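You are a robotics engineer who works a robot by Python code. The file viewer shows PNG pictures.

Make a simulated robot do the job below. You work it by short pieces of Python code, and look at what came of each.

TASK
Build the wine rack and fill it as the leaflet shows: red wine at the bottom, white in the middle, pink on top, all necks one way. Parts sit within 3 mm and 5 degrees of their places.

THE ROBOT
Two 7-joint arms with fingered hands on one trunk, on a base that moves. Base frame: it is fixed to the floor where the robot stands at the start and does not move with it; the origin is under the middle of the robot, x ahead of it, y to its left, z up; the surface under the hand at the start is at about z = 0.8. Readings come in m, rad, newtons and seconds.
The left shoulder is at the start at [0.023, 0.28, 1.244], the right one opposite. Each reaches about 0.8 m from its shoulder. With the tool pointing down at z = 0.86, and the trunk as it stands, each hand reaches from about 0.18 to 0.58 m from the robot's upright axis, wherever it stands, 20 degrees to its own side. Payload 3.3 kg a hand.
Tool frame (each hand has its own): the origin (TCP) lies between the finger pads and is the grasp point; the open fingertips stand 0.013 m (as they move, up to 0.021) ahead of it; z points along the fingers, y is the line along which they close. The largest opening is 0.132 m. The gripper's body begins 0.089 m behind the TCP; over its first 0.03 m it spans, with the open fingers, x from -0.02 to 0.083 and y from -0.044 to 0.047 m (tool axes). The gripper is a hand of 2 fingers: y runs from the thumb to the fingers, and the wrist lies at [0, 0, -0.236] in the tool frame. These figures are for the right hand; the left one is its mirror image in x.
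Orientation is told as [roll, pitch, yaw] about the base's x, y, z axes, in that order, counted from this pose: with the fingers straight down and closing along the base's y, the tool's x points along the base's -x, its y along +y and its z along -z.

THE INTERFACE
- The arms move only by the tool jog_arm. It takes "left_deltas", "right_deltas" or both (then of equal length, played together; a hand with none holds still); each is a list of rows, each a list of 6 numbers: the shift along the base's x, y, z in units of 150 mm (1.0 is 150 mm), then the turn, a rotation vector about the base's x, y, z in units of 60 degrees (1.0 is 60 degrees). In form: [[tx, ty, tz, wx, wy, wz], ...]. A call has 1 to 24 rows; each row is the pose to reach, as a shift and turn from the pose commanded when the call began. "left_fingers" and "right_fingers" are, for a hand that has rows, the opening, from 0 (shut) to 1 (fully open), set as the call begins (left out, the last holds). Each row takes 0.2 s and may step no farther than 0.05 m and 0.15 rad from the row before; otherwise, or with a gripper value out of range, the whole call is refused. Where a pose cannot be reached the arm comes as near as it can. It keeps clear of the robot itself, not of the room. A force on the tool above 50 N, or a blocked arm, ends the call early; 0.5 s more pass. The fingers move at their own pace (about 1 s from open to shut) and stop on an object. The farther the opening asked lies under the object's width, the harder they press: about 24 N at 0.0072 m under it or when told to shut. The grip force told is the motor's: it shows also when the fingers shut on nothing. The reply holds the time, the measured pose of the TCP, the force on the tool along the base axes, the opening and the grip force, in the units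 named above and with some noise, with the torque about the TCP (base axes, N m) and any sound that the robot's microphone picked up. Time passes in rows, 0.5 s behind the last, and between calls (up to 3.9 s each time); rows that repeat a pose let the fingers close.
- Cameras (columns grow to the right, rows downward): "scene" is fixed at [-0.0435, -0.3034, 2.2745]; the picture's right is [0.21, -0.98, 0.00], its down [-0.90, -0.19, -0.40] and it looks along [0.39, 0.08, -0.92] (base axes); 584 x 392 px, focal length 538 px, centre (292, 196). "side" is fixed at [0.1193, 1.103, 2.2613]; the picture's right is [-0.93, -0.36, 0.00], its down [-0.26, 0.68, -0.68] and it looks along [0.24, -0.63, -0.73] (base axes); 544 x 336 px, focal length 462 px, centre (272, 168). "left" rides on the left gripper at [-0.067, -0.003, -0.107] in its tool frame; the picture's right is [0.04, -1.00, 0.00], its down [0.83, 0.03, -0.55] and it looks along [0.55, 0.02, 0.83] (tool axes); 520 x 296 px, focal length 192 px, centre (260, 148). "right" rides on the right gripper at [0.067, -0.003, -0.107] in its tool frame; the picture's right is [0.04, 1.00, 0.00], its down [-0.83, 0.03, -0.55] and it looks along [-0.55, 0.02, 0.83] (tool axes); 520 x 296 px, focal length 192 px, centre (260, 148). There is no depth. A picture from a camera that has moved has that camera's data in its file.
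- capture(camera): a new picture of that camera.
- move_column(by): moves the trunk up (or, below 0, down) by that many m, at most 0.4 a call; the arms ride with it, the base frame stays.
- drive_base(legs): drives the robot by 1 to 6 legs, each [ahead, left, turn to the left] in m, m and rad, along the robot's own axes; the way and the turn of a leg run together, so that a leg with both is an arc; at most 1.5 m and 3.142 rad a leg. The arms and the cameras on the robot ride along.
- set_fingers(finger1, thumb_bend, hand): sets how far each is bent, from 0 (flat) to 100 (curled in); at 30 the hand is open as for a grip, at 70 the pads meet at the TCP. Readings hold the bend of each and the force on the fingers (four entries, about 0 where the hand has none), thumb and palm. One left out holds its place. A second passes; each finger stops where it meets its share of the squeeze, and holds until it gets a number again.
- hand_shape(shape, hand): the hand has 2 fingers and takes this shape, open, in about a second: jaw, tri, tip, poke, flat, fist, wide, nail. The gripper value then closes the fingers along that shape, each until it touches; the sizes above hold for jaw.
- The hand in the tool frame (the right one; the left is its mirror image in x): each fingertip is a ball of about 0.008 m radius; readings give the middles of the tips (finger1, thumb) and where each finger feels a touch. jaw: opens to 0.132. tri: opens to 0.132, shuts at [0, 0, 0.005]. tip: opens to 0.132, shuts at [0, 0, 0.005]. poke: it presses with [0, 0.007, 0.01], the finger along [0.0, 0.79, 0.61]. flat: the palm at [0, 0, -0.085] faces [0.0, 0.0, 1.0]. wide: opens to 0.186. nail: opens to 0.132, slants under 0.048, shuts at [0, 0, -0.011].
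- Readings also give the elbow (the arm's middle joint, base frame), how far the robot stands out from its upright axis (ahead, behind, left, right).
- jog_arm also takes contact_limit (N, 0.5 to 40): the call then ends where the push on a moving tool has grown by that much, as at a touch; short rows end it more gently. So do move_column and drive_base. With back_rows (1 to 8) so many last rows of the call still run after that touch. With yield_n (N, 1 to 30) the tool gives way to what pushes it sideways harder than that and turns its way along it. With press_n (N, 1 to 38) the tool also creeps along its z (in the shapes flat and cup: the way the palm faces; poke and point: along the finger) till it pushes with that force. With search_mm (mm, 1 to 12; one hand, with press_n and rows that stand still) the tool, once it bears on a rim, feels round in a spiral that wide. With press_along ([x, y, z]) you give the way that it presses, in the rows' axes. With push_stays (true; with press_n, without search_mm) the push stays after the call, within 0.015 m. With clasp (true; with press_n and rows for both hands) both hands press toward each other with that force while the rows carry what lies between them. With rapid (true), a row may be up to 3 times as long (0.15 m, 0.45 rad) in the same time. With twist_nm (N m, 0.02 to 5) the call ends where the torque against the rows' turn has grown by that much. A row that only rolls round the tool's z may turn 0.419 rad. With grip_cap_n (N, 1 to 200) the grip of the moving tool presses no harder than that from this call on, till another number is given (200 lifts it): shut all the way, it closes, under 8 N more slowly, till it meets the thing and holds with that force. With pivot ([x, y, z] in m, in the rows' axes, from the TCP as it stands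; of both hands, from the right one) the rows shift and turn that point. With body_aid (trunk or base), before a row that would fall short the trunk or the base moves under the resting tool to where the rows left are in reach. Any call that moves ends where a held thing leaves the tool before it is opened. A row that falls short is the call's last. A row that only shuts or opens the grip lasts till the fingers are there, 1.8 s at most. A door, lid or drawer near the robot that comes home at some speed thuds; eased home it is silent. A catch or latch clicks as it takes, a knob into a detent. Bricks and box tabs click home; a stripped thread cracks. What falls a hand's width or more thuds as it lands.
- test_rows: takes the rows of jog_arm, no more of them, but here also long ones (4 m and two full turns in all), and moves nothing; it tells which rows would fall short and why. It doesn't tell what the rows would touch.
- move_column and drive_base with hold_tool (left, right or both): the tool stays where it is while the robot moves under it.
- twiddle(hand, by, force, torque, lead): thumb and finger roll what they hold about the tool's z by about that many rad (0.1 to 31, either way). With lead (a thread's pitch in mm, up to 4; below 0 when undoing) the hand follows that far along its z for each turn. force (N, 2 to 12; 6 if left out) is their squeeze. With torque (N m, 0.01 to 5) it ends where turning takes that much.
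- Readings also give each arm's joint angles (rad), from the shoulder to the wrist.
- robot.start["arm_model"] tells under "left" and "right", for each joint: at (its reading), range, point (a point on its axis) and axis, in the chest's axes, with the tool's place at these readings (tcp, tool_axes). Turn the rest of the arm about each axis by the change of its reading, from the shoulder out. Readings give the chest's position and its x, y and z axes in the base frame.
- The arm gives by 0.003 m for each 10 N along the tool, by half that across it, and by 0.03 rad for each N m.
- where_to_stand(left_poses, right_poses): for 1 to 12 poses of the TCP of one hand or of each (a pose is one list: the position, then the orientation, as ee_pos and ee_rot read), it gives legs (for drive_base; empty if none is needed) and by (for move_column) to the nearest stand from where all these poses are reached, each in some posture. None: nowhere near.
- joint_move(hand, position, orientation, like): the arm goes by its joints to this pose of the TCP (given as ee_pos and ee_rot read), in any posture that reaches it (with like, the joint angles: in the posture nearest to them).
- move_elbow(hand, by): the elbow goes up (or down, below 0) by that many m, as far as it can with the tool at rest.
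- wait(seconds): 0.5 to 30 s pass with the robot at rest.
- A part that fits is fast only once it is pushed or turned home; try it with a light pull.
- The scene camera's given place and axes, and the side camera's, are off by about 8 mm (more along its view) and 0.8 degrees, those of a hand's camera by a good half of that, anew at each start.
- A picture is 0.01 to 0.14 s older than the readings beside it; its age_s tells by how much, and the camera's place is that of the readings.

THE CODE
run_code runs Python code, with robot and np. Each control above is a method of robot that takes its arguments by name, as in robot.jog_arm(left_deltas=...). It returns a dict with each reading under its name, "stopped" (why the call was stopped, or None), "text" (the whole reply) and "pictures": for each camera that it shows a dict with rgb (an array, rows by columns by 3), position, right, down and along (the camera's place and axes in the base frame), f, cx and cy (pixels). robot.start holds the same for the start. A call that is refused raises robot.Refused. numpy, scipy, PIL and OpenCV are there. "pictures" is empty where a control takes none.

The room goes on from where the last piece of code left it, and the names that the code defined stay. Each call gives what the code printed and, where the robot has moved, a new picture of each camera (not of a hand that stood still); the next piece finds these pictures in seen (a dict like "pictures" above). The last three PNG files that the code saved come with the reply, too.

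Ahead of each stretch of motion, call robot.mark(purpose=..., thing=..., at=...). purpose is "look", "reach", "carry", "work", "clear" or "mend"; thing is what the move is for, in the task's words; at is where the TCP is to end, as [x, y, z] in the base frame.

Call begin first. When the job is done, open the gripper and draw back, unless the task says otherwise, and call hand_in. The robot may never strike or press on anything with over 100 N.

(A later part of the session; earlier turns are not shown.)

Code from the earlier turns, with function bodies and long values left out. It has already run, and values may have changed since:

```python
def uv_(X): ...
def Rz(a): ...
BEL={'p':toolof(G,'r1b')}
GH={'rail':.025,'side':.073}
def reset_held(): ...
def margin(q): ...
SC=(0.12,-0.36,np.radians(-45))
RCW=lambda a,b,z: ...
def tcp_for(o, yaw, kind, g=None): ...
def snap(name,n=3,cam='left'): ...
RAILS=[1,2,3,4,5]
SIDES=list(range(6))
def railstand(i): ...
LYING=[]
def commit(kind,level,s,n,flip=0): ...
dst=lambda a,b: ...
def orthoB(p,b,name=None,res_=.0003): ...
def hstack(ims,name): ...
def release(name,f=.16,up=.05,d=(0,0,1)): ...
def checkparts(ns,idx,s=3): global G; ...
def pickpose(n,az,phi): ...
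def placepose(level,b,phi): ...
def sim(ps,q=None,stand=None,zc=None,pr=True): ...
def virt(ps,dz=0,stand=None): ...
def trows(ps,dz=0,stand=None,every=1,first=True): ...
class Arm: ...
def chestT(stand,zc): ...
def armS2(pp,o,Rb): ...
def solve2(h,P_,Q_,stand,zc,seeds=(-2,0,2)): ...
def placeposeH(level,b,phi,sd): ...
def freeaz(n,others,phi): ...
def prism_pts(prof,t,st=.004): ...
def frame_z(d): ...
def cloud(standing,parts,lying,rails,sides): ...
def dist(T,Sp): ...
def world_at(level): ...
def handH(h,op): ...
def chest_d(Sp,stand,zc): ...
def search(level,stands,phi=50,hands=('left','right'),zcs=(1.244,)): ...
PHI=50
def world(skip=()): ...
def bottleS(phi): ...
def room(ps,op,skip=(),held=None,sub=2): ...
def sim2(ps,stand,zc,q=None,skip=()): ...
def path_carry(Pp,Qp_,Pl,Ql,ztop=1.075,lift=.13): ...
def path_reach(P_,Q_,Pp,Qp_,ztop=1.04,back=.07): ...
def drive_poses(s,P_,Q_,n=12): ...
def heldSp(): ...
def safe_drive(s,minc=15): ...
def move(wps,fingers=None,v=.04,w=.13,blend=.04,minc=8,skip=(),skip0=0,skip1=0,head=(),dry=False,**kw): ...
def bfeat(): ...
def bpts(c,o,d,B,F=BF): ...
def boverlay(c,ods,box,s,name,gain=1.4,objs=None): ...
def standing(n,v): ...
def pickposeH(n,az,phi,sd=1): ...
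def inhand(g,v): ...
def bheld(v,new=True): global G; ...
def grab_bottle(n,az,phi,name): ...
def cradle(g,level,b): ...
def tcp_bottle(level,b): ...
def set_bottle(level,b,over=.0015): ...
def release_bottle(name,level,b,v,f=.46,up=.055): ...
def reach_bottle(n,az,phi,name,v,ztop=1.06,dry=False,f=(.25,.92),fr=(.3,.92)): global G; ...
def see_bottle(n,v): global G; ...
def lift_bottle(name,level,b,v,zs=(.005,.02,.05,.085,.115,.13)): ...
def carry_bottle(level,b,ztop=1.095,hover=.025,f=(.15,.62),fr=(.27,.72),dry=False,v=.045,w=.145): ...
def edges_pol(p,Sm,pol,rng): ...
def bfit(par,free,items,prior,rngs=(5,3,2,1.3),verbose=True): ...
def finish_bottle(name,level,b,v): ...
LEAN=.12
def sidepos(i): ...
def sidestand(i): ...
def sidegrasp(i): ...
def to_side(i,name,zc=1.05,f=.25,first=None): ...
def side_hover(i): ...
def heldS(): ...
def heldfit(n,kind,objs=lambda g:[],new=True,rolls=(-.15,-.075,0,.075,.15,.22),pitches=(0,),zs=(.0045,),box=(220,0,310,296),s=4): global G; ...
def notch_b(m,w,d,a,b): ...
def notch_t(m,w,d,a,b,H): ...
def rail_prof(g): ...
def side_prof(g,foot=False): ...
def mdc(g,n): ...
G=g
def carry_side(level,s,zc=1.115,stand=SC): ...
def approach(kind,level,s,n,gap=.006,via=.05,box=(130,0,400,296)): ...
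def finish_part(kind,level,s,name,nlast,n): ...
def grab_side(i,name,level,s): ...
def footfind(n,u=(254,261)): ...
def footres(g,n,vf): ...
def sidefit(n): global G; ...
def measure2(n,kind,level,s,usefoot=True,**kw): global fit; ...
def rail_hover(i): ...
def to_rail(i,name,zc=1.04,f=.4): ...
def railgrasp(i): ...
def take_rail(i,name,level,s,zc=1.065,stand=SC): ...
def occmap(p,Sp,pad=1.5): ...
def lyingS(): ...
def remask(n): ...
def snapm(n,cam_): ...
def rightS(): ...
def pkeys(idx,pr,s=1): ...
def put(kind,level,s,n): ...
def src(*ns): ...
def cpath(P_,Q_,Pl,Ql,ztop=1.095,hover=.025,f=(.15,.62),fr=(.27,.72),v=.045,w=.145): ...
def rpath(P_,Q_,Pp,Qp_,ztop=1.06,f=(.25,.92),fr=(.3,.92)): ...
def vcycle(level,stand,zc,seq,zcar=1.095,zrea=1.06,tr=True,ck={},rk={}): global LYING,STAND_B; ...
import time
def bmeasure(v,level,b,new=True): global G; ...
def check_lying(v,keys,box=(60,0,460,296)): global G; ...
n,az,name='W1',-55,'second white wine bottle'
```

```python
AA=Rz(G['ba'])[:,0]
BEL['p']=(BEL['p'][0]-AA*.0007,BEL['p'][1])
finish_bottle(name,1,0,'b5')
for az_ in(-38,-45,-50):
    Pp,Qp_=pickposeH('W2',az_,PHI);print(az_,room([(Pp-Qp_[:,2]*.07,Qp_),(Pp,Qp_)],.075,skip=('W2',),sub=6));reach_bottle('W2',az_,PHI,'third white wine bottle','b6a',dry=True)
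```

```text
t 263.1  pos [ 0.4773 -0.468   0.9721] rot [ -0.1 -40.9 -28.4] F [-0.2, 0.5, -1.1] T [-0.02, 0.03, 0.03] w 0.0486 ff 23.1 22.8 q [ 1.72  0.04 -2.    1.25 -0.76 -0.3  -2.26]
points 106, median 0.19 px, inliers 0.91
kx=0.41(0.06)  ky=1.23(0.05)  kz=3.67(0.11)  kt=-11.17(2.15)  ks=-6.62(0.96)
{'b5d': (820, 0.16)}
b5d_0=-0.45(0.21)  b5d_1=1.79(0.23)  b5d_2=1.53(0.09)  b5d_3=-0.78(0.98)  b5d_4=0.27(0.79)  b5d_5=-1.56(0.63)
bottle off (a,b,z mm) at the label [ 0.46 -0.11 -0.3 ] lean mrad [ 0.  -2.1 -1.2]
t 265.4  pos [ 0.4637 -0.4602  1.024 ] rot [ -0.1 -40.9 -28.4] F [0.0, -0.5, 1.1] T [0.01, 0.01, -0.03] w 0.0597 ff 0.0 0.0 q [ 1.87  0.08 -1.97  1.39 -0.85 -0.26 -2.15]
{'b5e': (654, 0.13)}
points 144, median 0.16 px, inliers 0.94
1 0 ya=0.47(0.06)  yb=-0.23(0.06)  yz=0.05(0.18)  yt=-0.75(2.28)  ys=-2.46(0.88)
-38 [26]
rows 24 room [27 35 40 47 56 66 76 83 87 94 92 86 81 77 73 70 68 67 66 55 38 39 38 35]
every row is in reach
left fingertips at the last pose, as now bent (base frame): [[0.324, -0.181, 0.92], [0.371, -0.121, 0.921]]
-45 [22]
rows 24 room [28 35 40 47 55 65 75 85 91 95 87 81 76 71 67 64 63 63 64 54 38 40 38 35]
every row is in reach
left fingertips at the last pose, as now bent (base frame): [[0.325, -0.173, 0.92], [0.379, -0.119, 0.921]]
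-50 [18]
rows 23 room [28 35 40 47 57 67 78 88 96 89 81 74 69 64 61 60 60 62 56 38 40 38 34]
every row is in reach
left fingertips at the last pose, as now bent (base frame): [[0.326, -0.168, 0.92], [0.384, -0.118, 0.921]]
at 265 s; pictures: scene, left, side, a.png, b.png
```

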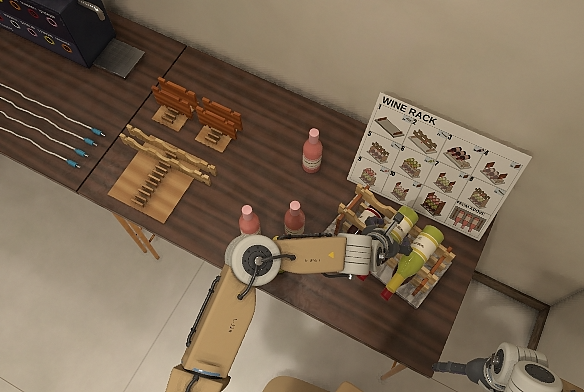

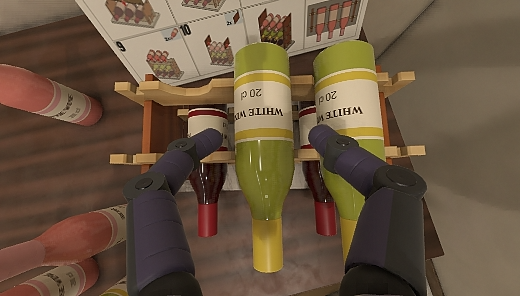

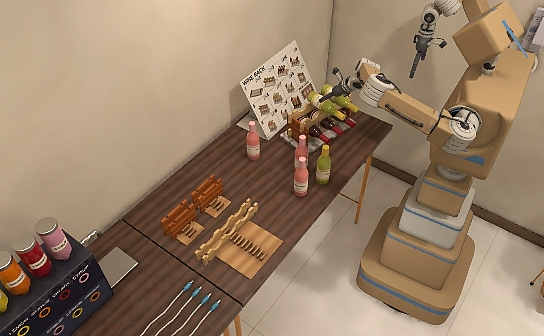

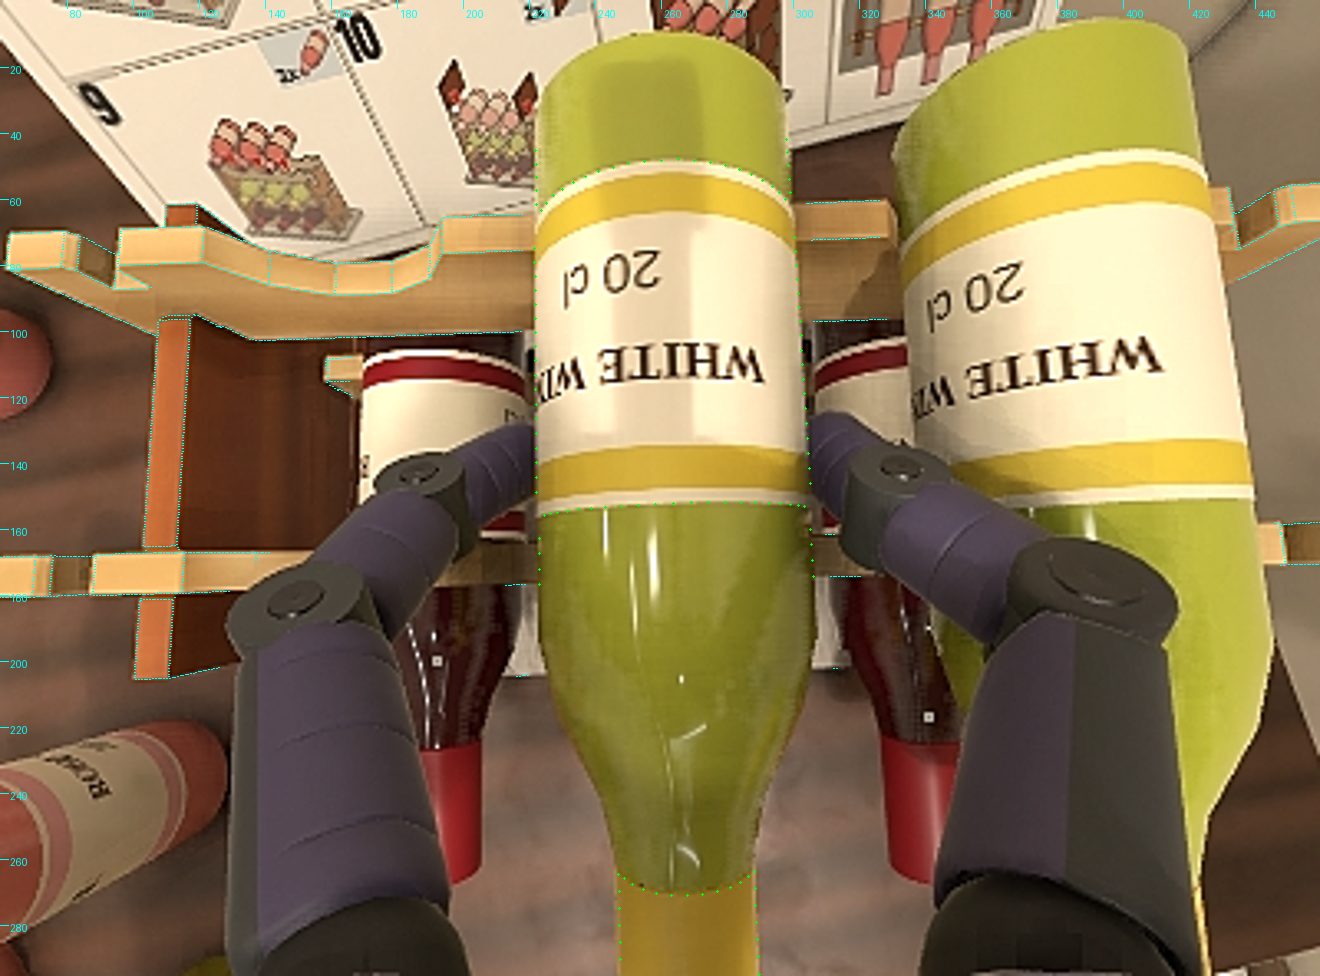

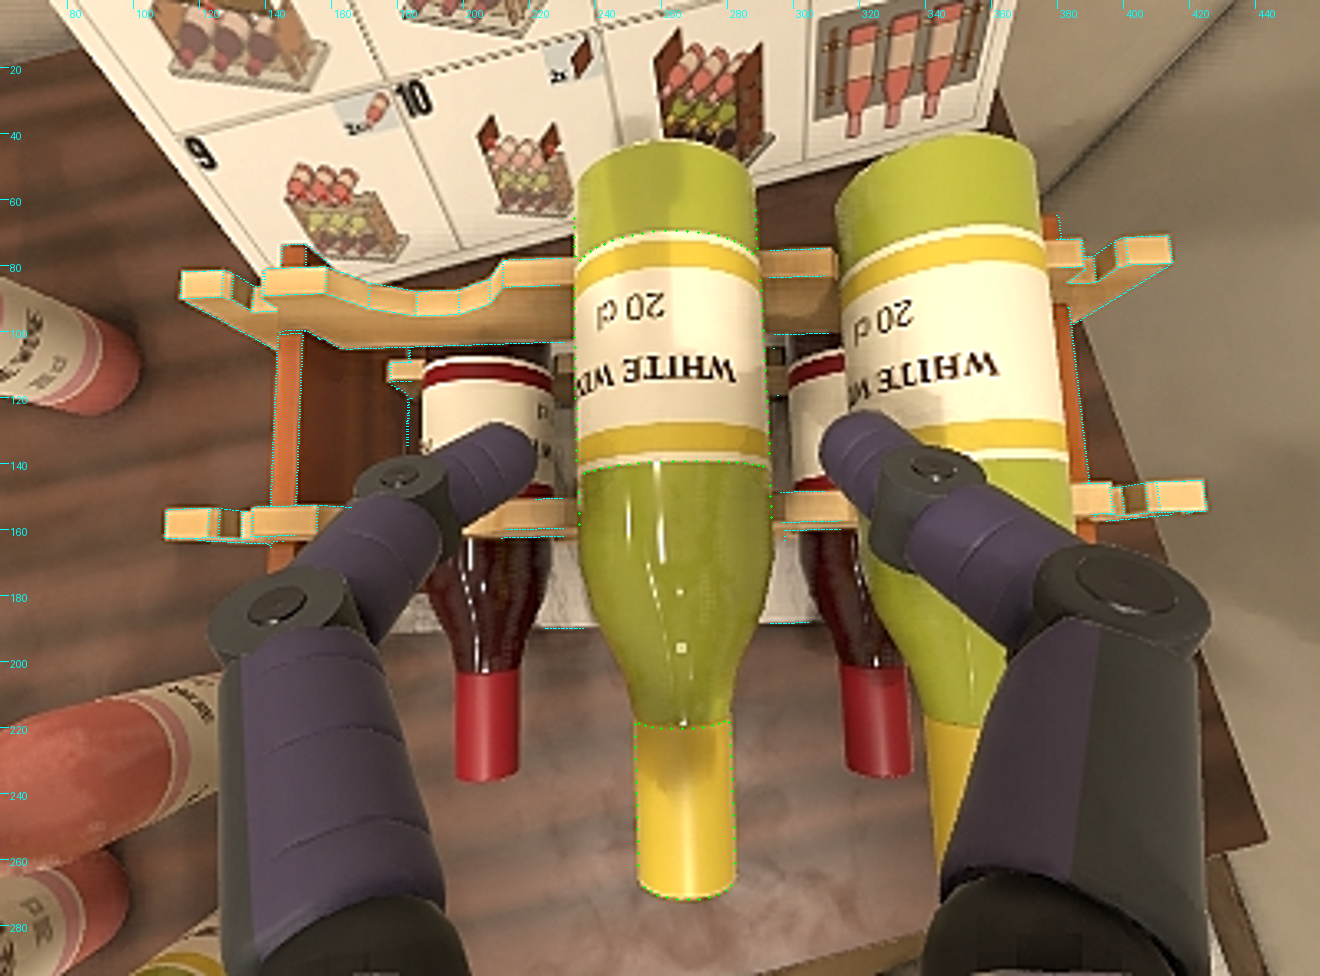

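```python
n,az,name='W2',-42,'third white wine bottle'
reach_bottle(n,az,PHI,name,'b6a')
```

```text
rows 24 room [28 35 40 47 56 65 76 85 90 96 89 83 78 74 69 66 65 65 66 54 38 40 38 35]
t 270.7  pos [ 0.3471 -0.1461  0.924 ] rot [ -0.2  50.  137.6] F [-0.1, 0.4, -0.8] T [0.0, 0.03, -0.01] w 0.0734 ff 0.0 0.1 q [ 1.2   1.46 -1.76  2.12 -0.18 -0.22 -0.26]
points 143, median 0.16 px, inliers 0.93
b6a_0=0.32(0.84)  b6a_1=0.08(0.31)  b6a_2=0.11(0.83)  b6a_3=-1.51(1.54)  b6a_4=0.28(1.95)  b6a_5=-0.02(0.87)  W2x=388.26(0.85)  W2y=-186.00(0.86)
moved [-0.7 -1.2]
at 271 s; pictures: scene, left, side, a.png
```

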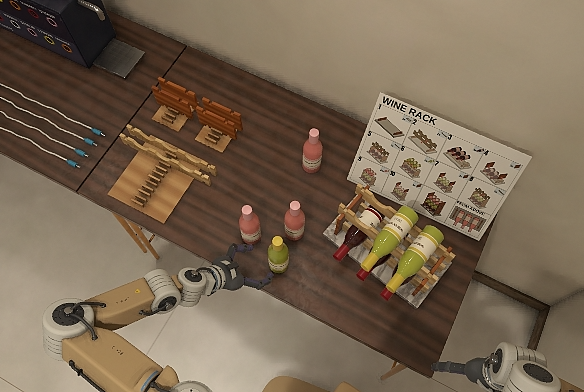

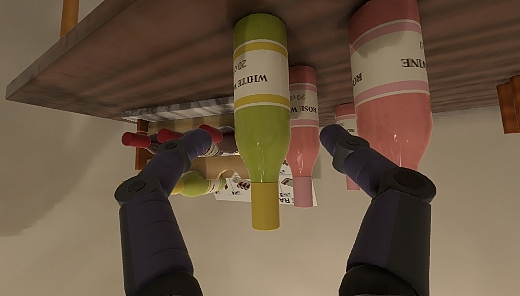

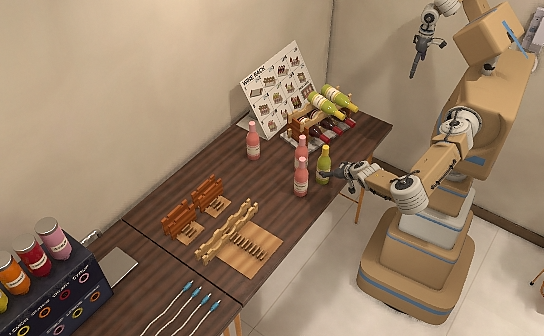

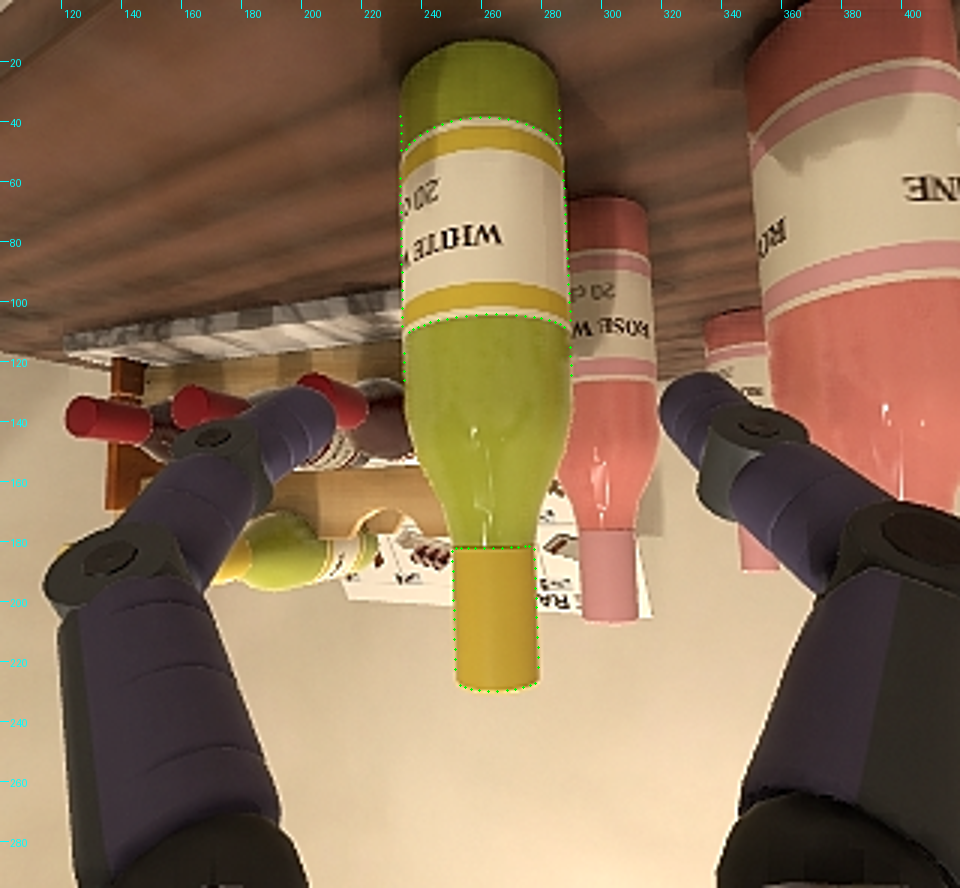

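```python
grab_bottle(n,az,PHI,name);lift_bottle(name,1,.08,'b6b')
r=carry_bottle(1,.08,ztop=1.10);bmeasure('b6c',1,.08)
```

```text
rows 6 room [42 38 33 29 27 26]
t 272.9  pos [ 0.388  -0.1867  0.877 ] rot [ -0.1  49.8 138.3] F [0.7, 0.3, -0.2] T [-0.02, 0.01, -0.02] w 0.0734 ff 0.0 0.0 q [ 1.15  1.19 -1.82  1.9  -0.07 -0.26 -0.24]
t 274.6  pos [ 0.3883 -0.1872  0.8768] rot [ -0.1  50.  138.2] F [1.4, -0.1, 1.3] T [0.0, 0.05, -0.01] w 0.0483 ff 21.1 21.7 q [ 1.15  1.19 -1.82  1.9  -0.07 -0.26 -0.24]
[[-0.0009, 0.0277, 0.0039], [0.0002, -0.0271, 0.0041]] [[0.0001, 0.0323, 0.0051], [-0.0002, -0.0309, 0.004]]
t 276.2  pos [ 0.3871 -0.1855  1.0074] rot [  0.   49.8 138.3] F [-0.8, -0.4, -4.6] T [-0.01, -0.01, -0.02] w 0.0481 ff 22.8 23.1 q [ 1.46  1.34 -1.61  2.15 -0.58 -0.25  0.06]
points 105, median 0.13 px, inliers 0.93
kx=-1.15(0.05)  ky=0.57(0.05)  kz=1.41(0.08)  kt=-24.78(1.70)  ks=0.71(0.87)
rows 23 room [54 51 43 37 36 38 39 38 38 41 46 54 64 75 88 90 83 77 69 60 43 22 10]
t 282.1  pos [ 0.5166 -0.3974  0.9949] rot [ -0.1 -41.7 -28.1] F [0.7, 0.3, -3.8] T [-0.01, 0.0, 0.01] w 0.0481 ff 23.7 23.7 q [ 1.78  0.24 -2.04  1.32 -0.68 -0.23 -2.37]
points 105, median 0.16 px, inliers 0.91
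kx=-1.05(0.05)  ky=1.04(0.05)  kz=1.69(0.09)  kt=-14.53(1.90)  ks=3.33(1.03)
{'b6c': (214, 0.15)}
b6c_0=-0.41(0.34)  b6c_1=1.43(0.31)  b6c_2=0.64(0.32)  b6c_3=-2.78(1.40)  b6c_4=-0.32(1.62)  b6c_5=-0.93(0.73)
bottle off (a,b,z mm) at the label [ 0.99  0.82 25.32] lean mrad [  0.1   2.2 -10.8]
at 282 s; pictures: scene, left, side, a.png
```

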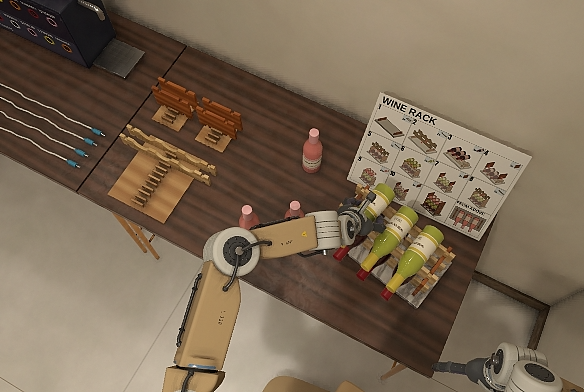

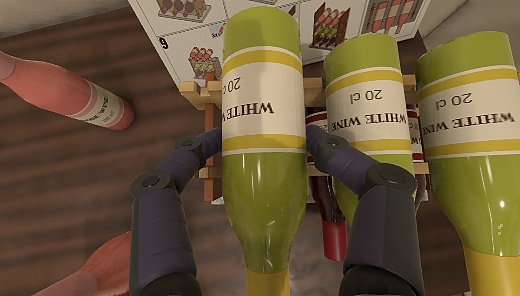

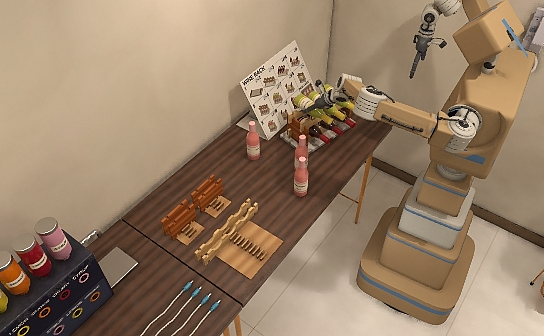

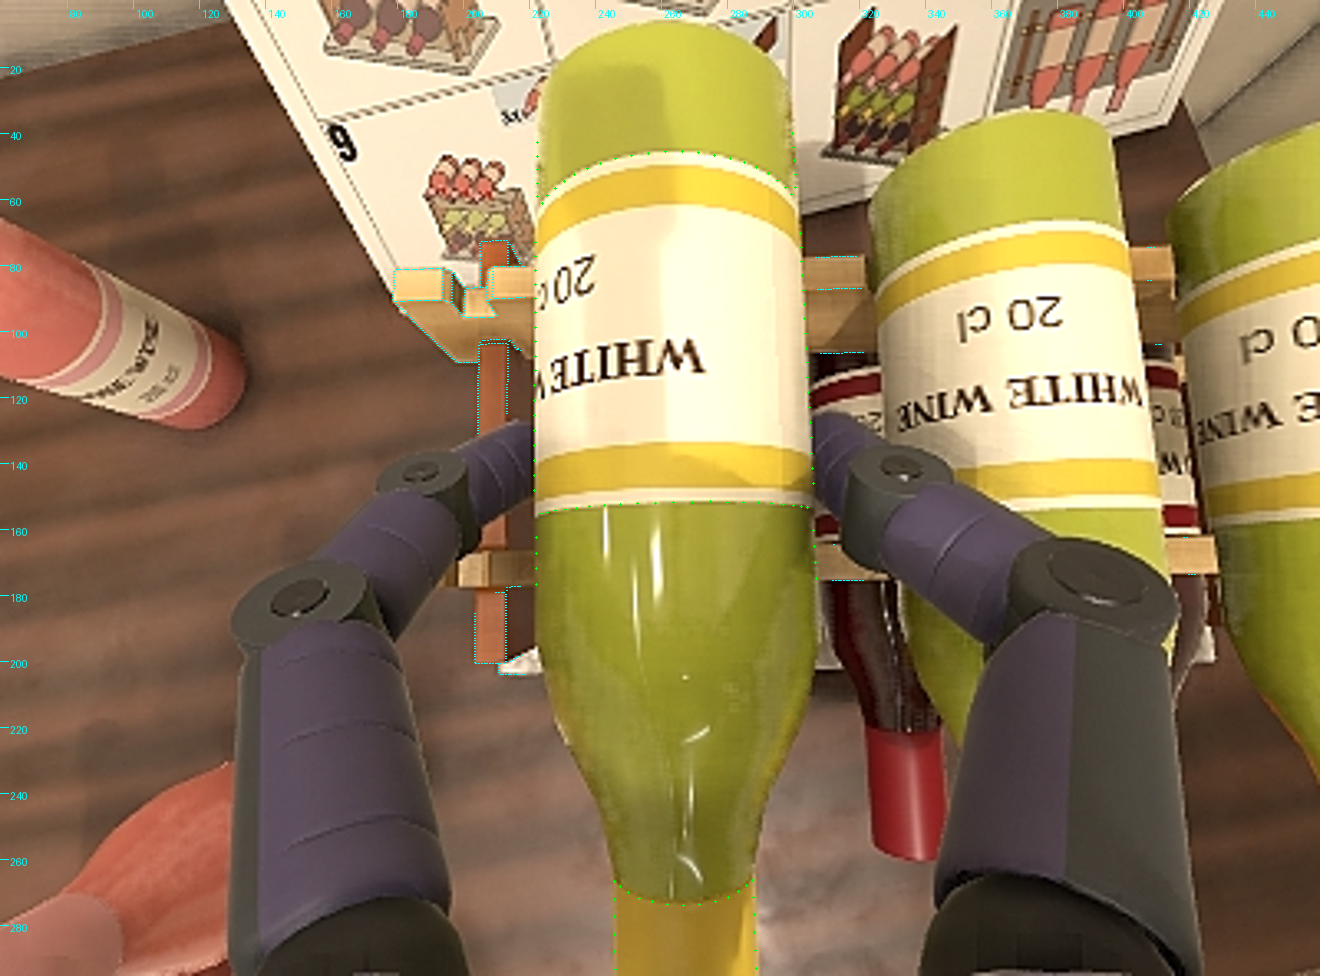

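```python
BEL['p']=(BEL['p'][0]-AA*.0004,BEL['p'][1])
finish_bottle(name,1,.08,'b6')
snap('Rb6',cam='right');check_lying('Rb6',[(1,-.08),(1,0),(1,.08)],box=(160,100,460,296))
```

```text
t 283.9  pos [ 0.5154 -0.3988  0.9693] rot [  0.  -40.9 -28.1] F [-0.5, 0.4, 1.7] T [-0.02, 0.0, 0.0] w 0.0481 ff 23.4 23.4 q [ 1.73  0.22 -2.06  1.28 -0.65 -0.24 -2.39]
points 105, median 0.16 px, inliers 0.91
kx=-1.17(0.05)  ky=1.05(0.05)  kz=1.48(0.09)  kt=-12.90(1.94)  ks=2.18(1.03)
{'b6d': (286, 0.11)}
b6d_0=-0.74(0.29)  b6d_1=0.59(0.25)  b6d_2=1.46(0.20)  b6d_3=-1.88(1.16)  b6d_4=-0.69(1.63)  b6d_5=-1.51(0.70)
bottle off (a,b,z mm) at the label [ 0.13  0.03 -0.35] lean mrad [-0.   0.4 -0.5]
t 286.6  pos [ 0.5017 -0.3899  1.0196] rot [  0.  -40.9 -28.2] F [0.2, -0.9, 0.4] T [-0.01, -0.04, 0.01] w 0.0587 ff 0.0 0.1 q [ 1.85  0.28 -2.    1.41 -0.76 -0.22 -2.32]
{'b6e': (369, 0.2)}
points 144, median 0.12 px, inliers 0.94
1 0.08 ya=-0.07(0.06)  yb=-0.05(0.06)  yz=-0.00(0.17)  yt=2.41(2.19)  ys=-1.29(0.82)
{'Rb6': (298, 0.18)}
points 128, median 0.35 px, inliers 0.72
1 -0.08 ya=-4.50(0.82)  yb=0.09(0.54)  yz=-0.21(0.51)  yt=22.69(7.18)  ys=-29.71(6.57)
points 43, median 0.11 px, inliers 0.93
1 0 ya=-7.78(0.77)  yb=1.29(0.64)  yz=0.48(0.56)  yt=0.53(8.98)  ys=2.55(12.25)
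points 29, median 0.19 px, inliers 0.66
1 0.08 ya=-7.16(0.95)  yb=-0.02(0.94)  yz=-0.03(0.63)  yt=-2.26(8.15)  ys=2.46(13.72)
at 287 s; pictures: scene, left, side, a.png, b.png
```

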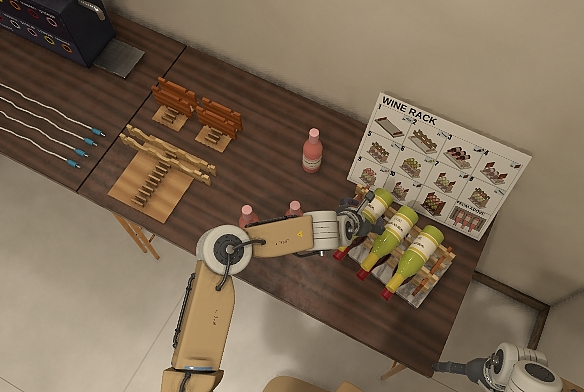

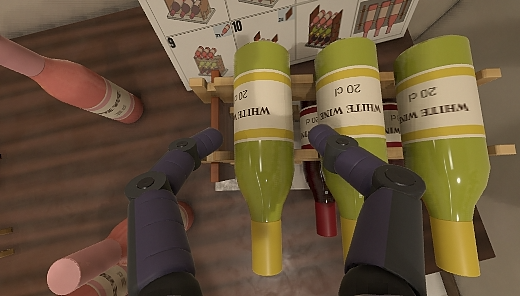

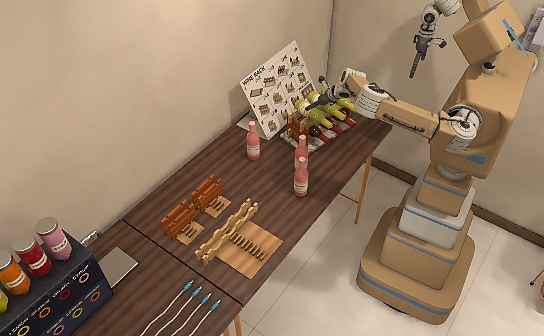

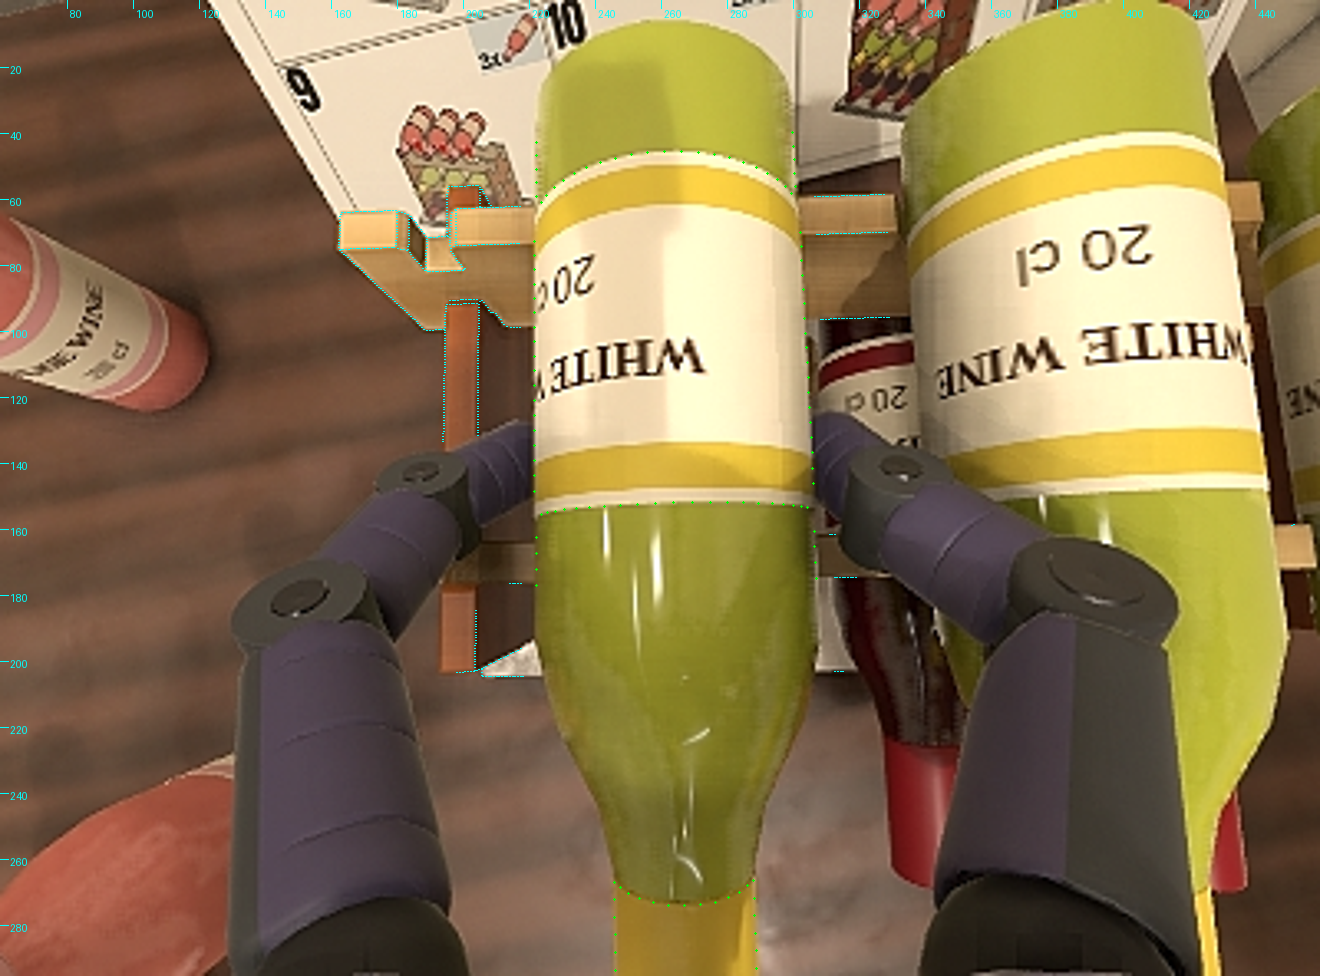

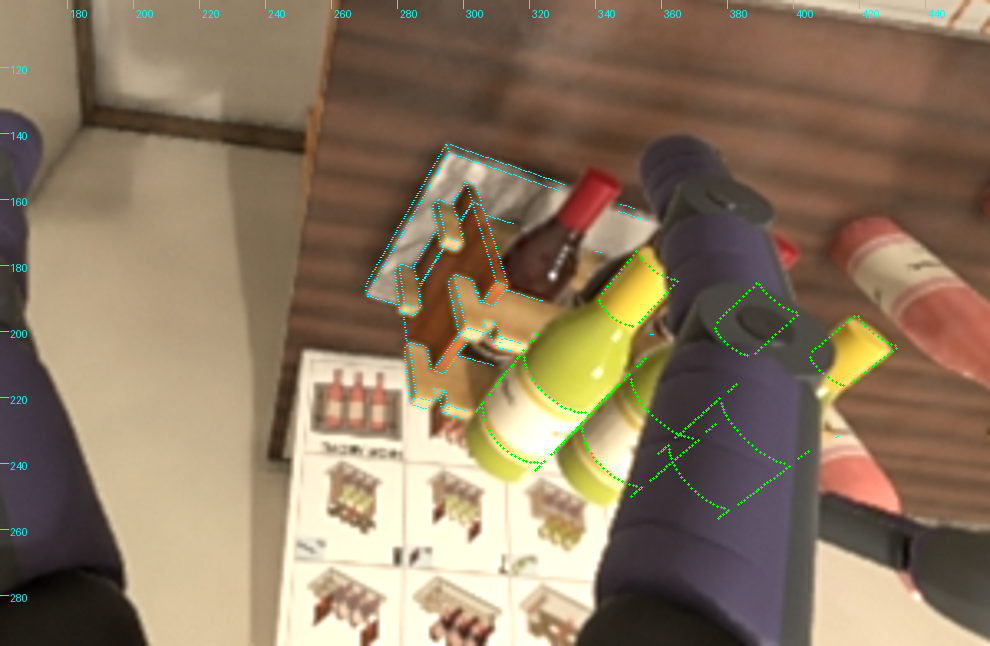

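```python
check_lying('b6e',[(1,-.08),(1,0),(1,.08)],box=(140,0,520,296))
snap('Sb6',cam='scene');ly_=list(LYING);check_lying('Sb6',[(1,-.08),(1,0)],box=(320,170,480,320));LYING[:]=ly_
check_lying('b6e',[(1,-.08),(1,0),(1,.08)],box=(140,0,520,296))
```

```text
{'b6e': (357, 0.19)}
points 130, median 0.15 px, inliers 0.94
1 -0.08 ya=-1.26(0.05)  yb=0.70(0.16)  yz=0.09(0.16)  yt=0.62(2.08)  ys=0.24(2.15)
points 88, median 0.16 px, inliers 0.90
1 0 ya=0.39(0.20)  yb=0.33(0.16)  yz=0.06(0.29)  yt=3.67(5.73)  ys=4.54(2.40)
points 144, median 0.12 px, inliers 0.94
1 0.08 ya=-0.07(0.06)  yb=-0.04(0.06)  yz=-0.07(0.17)  yt=1.87(2.19)  ys=-1.23(0.82)
{'Sb6': (266, 0.14)}
points 143, median 0.19 px, inliers 0.92
1 -0.08 ya=-1.17(0.43)  yb=-0.03(0.16)  yz=0.19(0.69)  yt=-17.64(7.59)  ys=-0.27(2.27)
points 134, median 0.22 px, inliers 0.93
1 0 ya=0.61(0.43)  yb=-0.06(0.18)  yz=0.17(0.69)  yt=-15.06(7.79)  ys=-2.52(2.39)
{'b6e': (362, 0.2)}
points 130, median 0.15 px, inliers 0.94
1 -0.08 ya=-1.25(0.05)  yb=0.69(0.16)  yz=0.14(0.16)  yt=1.22(2.08)  ys=0.21(2.15)
points 88, median 0.17 px, inliers 0.93
1 0 ya=0.43(0.20)  yb=0.29(0.16)  yz=0.05(0.29)  yt=3.40(5.74)  ys=4.22(2.40)
points 144, median 0.12 px, inliers 0.94
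1 0.08 ya=-0.06(0.06)  yb=-0.04(0.06)  yz=-0.02(0.17)  yt=2.46(2.19)  ys=-1.27(0.82)
at 287 s; pictures: b.png
```

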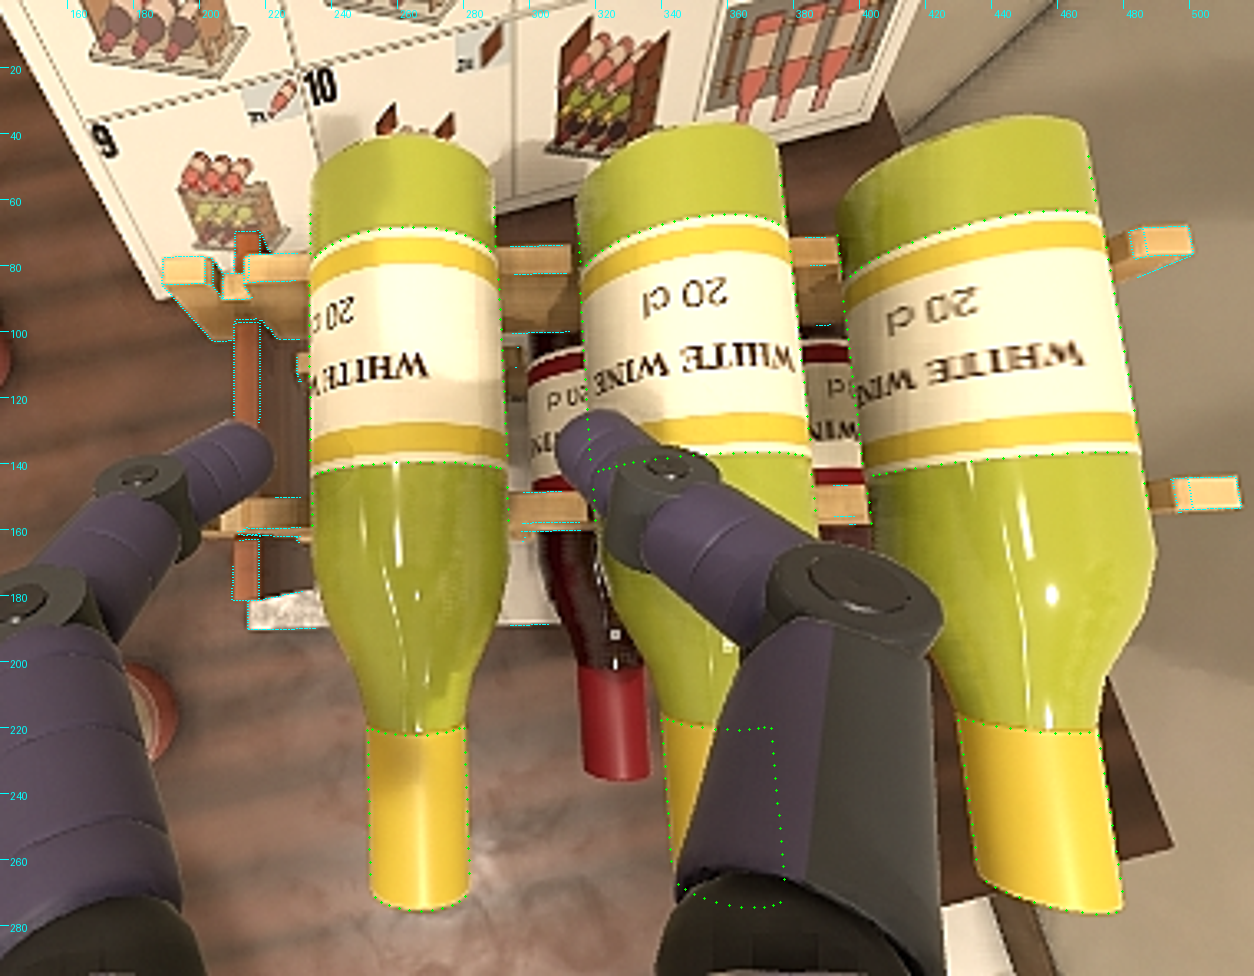

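```python
print(GH,LEAN,[np.round(uv_(sidepos(i)),3) for i in SIDES],[np.round(sidestand(i),3) for i in SIDES],[np.round(railstand(i),3) for i in RAILS])
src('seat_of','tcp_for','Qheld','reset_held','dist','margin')
def vpose(ps,stand,zc):
    out=[]
    for P_,Q_ in ps:
        q,e,Sp=solve2('left',P_,Q_,stand,zc,seeds=(0,));out.append(np.r_[q,e*1000,margin(q)])
    return np.round(out,2)
for zc in(1.244,1.30,1.33):
    print('zc',zc)
    for i in(4,1,5,2):
        Pg,Qg=sidegrasp(i);print(' side',i,vpose([(Pg,Qg)],sidestand(i),zc)[0])
    for i in(4,5):
        Pg,Qg=railgrasp(i);print(' rail',i,vpose([(Pg,Qg)],railstand(i),zc)[0])
```

```text
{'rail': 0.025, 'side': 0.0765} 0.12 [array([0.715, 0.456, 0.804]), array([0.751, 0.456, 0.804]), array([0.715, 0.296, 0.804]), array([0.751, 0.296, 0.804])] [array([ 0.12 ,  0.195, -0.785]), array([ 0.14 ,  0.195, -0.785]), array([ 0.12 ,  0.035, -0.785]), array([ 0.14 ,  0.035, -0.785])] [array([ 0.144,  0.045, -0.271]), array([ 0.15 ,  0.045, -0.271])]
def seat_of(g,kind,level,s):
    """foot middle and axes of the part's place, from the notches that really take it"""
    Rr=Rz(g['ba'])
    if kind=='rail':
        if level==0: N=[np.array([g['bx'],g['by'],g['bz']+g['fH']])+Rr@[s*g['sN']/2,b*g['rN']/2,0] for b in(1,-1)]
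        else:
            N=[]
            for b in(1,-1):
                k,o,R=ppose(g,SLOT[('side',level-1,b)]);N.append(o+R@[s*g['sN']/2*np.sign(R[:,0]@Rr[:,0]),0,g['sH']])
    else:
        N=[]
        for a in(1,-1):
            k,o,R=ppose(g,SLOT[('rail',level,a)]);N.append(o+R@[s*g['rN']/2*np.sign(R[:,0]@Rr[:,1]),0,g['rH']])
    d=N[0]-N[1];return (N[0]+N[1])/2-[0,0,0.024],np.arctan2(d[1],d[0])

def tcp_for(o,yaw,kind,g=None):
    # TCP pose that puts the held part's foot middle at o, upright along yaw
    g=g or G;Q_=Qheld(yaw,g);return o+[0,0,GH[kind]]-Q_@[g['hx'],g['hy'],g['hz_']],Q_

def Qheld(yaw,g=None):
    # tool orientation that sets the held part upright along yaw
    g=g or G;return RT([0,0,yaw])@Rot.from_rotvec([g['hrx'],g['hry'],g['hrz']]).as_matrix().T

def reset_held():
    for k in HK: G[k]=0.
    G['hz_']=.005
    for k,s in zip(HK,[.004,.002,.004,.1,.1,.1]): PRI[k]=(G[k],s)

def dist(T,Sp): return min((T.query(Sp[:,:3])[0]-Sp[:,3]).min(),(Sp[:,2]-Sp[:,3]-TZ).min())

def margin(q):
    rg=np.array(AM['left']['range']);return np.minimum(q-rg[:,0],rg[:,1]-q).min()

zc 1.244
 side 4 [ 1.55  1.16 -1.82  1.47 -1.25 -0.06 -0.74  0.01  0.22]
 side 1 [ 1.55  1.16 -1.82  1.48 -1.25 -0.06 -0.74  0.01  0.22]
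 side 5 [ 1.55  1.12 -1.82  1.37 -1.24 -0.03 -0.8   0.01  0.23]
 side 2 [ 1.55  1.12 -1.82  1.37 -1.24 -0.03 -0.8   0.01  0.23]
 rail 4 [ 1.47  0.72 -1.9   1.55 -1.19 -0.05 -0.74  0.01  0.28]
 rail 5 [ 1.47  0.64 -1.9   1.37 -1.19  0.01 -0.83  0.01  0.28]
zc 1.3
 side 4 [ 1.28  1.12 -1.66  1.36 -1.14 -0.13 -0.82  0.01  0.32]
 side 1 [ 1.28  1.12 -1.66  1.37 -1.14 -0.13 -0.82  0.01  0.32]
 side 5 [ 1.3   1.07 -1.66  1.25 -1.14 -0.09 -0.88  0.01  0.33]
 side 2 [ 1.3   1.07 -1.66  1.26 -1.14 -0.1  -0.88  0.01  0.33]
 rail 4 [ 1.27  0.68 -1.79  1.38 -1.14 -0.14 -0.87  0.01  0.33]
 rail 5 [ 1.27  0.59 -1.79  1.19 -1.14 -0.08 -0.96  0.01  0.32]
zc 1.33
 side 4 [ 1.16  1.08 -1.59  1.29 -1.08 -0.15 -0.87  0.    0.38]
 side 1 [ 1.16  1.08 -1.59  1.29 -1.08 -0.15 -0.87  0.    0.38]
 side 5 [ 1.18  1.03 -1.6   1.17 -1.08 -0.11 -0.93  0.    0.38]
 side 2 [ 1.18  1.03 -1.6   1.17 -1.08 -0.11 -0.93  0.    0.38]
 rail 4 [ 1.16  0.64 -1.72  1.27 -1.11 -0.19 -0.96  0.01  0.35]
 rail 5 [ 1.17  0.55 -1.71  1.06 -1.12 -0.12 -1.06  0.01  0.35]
at 287 s; pictures: none, as the robot has not moved
```

```python
t0=time.time()
stands=[(u,v,np.radians(h)) for u in(.04,.09,.14) for v in(-.45,-.40,-.35,-.30) for h in(-8,-15,-22,-30)]
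R3=search2(2,stands,zcs=(1.30,1.34));print(time.time()-t0)
seen_=set()
for r_ in R3:
    k=tuple(r_[2])+(r_[3],)
    if k in seen_: continue
    seen_.add(k);print(r_)
    if len(seen_)>14: break
```

```text
55.381168365478516
(np.float64(0.26), 'left', [0.04, -0.35, -30.0], 1.3, [0.31, 0.27], [('P1', -105, 0.26), ('P2', -100, 0.36), ('P3', -35, 0.32)])
(np.float64(0.24), 'left', [0.09, -0.35, -22.0], 1.3, [0.32, 0.24], [('P1', -105, 0.33), ('P2', -100, 0.45), ('P3', -35, 0.44)])
(np.float64(0.24), 'left', [0.09, -0.4, -22.0], 1.3, [0.33, 0.28], [('P1', -95, 0.24), ('P2', -95, 0.38), ('P3', -35, 0.3)])
(np.float64(0.23), 'left', [0.14, -0.4, -15.0], 1.3, [0.33, 0.23], [('P1', -100, 0.31), ('P2', -100, 0.48), ('P3', -35, 0.44)])
(np.float64(0.23), 'left', [0.14, -0.4, -22.0], 1.34, [0.26, 0.23], [('P1', -100, 0.26), ('P2', -100, 0.38), ('P3', -35, 0.47)])
(np.float64(0.23), 'left', [0.09, -0.35, -30.0], 1.3, [0.25, 0.24], [('P1', -115, 0.23), ('P2', -115, 0.41), ('P3', -50, 0.43)])
(np.float64(0.23), 'left', [0.14, -0.45, -15.0], 1.3, [0.31, 0.29], [('P1', -85, 0.23), ('P2', -90, 0.38), ('P3', -35, 0.25)])
(np.float64(0.21), 'left', [0.14, -0.4, -22.0], 1.3, [0.21, 0.25], [('P1', -105, 0.23), ('P2', -110, 0.42), ('P3', -45, 0.47)])
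(np.float64(0.21), 'left', [0.14, -0.45, -22.0], 1.34, [0.21, 0.24], [('P1', -90, 0.21), ('P2', -95, 0.35), ('P3', -35, 0.29)])
(np.float64(0.2), 'left', [0.09, -0.4, -30.0], 1.34, [0.28, 0.24], [('P1', -100, 0.2), ('P2', -100, 0.31), ('P3', -35, 0.36)])
(np.float64(0.19), 'left', [0.09, -0.3, -30.0], 1.3, [0.26, 0.19], [('P1', -125, 0.33), ('P2', -120, 0.48), ('P3', -50, 0.47)])
(np.float64(0.17), 'left', [0.14, -0.35, -30.0], 1.34, [0.18, 0.17], [('P1', -125, 0.27), ('P2', -120, 0.41), ('P3', -55, 0.41)])
(np.float64(0.15), 'left', [0.14, -0.35, -22.0], 1.3, [0.28, 0.15], [('P1', -120, 0.32), ('P2', -115, 0.48), ('P3', -50, 0.52)])
(np.float64(0.15), 'left', [0.14, -0.45, -22.0], 1.3, [0.15, 0.27], [('P1', -95, 0.16), ('P2', -100, 0.31), ('P3', -35, 0.42)])
(np.float64(0.15), 'left', [0.09, -0.4, -30.0], 1.3, [0.25, 0.25], [('P1', -105, 0.15), ('P2', -110, 0.33), ('P3', -40, 0.37)])
at 287 s; pictures: none, as the robot has not moved
```

```python
SD2=(.10,-.37,np.radians(-24))
for zc in(1.31,):
    vcycle(2,SD2,zc,[('P1',-100,-.08),('P2',-95,0),('P3',-45,.08)],zcar=1.14,zrea=1.13,tr=True)
reset_held();G.update(hz_=.004,hrx=-.025)
for zc in(1.31,1.34):
  for level,zcar in((1,1.13),(2,1.205)):
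    for s in(1,-1):
        P1,Q1=tcp_for(RCW(0,s*.135,G['bz']+.03+level*.09),G['ba'],'side')
        print(zc,level,s,np.round(P1,3));print(vpose([(np.r_[P1[:2],zcar],Q1),(P1,Q1)],SC,zc))
```

```text
P1 reach 2 [48 35]
  in [65]
  q range [ 0.8  1.3 -2.5  0.9 -1.5  1.  -1.8] [ 2.1  1.4 -1.6  1.  -0.7  1.2 -1.4] err 0.000 arm room 0.145
   every row is in reach
  lift [9]
  carry 19 [ 69  58  50  51  59  65  66  70  78  93  93  89  89  95  97 102  93  71  56]
  q range [ 0.8 -0.1 -2.   1.  -1.4 -0.4 -1.4] [ 2.2  1.6 -1.2  2.3 -0.7  1.  -1.1] err 0.000 arm room 0.145
   every row is in reach
P2 reach 22 [ 31  29  30  37  47  62  79 100 118 122 127 121 118 117 119 117  94  63  43  44  38  35]
  in [65]
  q range [ 0.8 -0.1 -2.   1.3 -1.2 -0.3 -1.2] [ 2.1  1.5 -1.5  2.1 -0.5  0.8 -0.9] err 0.000 arm room 0.156
   every row is in reach
  lift [9]
  carry 19 [ 82  80  82  92 106 113 110 104  99  95  92  91  91  93  82  65  45  23  14]
  q range [ 0.8  0.2 -2.   1.3 -1.3 -0.5 -1.4] [ 2.1  1.4 -1.3  2.1 -0.6  0.7 -0.9] err 0.000 arm room 0.138
   every row is in reach
P3 reach 25 [ 31  31  32  37  45  56  70  85 103 112 118 125 133 139 145 151 143 138 131 106  68  45  44  38  35]
  in [65]
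  q range [ 0.8  0.2 -2.   0.8 -1.2 -0.4 -1.3] [ 2.1  1.3 -1.3  2.1 -0.2  0.3 -0.3] err 0.000 arm room 0.174
   every row is in reach
  lift [9]
  carry 23 [111 116 124 132 140 148 153 153 152 152 152 151 143 132 122 113 102  88  74  62  45  24  14]
  q range [ 0.9  0.5 -2.   0.8 -1.2 -0.6 -1.7] [ 2.   1.1 -1.2  2.1 -0.3  0.3 -0.3] err 0.000 arm room 0.138
   every row is in reach
1.31 1 1 [ 0.56  -0.356  1.017]
[[ 2.39  0.88 -2.33  1.83 -1.36  0.48 -2.05  0.02  0.1 ]
 [ 1.95  0.99 -2.11  1.84 -1.3   0.17 -2.04  0.01  0.17]]
1.31 1 -1 [ 0.431 -0.594  1.017]
[[ 2.13  0.1  -2.12  1.38 -1.18  0.66 -1.6   0.01  0.29]
 [ 1.83  0.14 -2.05  1.38 -1.16  0.35 -1.6   0.01  0.3 ]]
1.31 2 1 [ 0.56  -0.356  1.107]
[[ 2.58  0.75 -2.4   1.7  -1.46  0.68 -2.17  0.12  0.01]
 [ 2.31  0.91 -2.29  1.85 -1.35  0.41 -2.03  0.02  0.12]]
1.31 2 -1 [ 0.431 -0.594  1.107]
[[ 2.31  0.02 -2.23  1.25 -1.2   0.92 -1.69  0.03  0.26]
 [ 2.07  0.12 -2.1   1.4  -1.18  0.59 -1.58  0.01  0.29]]
1.34 1 1 [ 0.56  -0.356  1.017]
[[ 2.29  0.92 -2.28  1.85 -1.35  0.39 -2.03  0.02  0.12]
 [ 1.82  1.   -2.05  1.81 -1.27  0.09 -2.07  0.01  0.19]]
1.34 1 -1 [ 0.431 -0.594  1.017]
[[ 2.06  0.12 -2.1   1.4  -1.18  0.57 -1.58  0.01  0.29]
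 [ 1.74  0.14 -2.03  1.35 -1.16  0.28 -1.63  0.01  0.3 ]]
1.34 2 1 [ 0.56  -0.356  1.107]
[[ 2.53  0.8  -2.41  1.77 -1.39  0.61 -2.1   0.04  0.08]
 [ 2.2   0.95 -2.24  1.86 -1.33  0.33 -2.02  0.01  0.13]]
1.34 2 -1 [ 0.431 -0.594  1.107]
[[ 2.24  0.06 -2.18  1.32 -1.19  0.81 -1.64  0.02  0.27]
 [ 1.99  0.13 -2.08  1.41 -1.17  0.51 -1.58  0.01  0.29]]
at 287 s; pictures: scene, side
```

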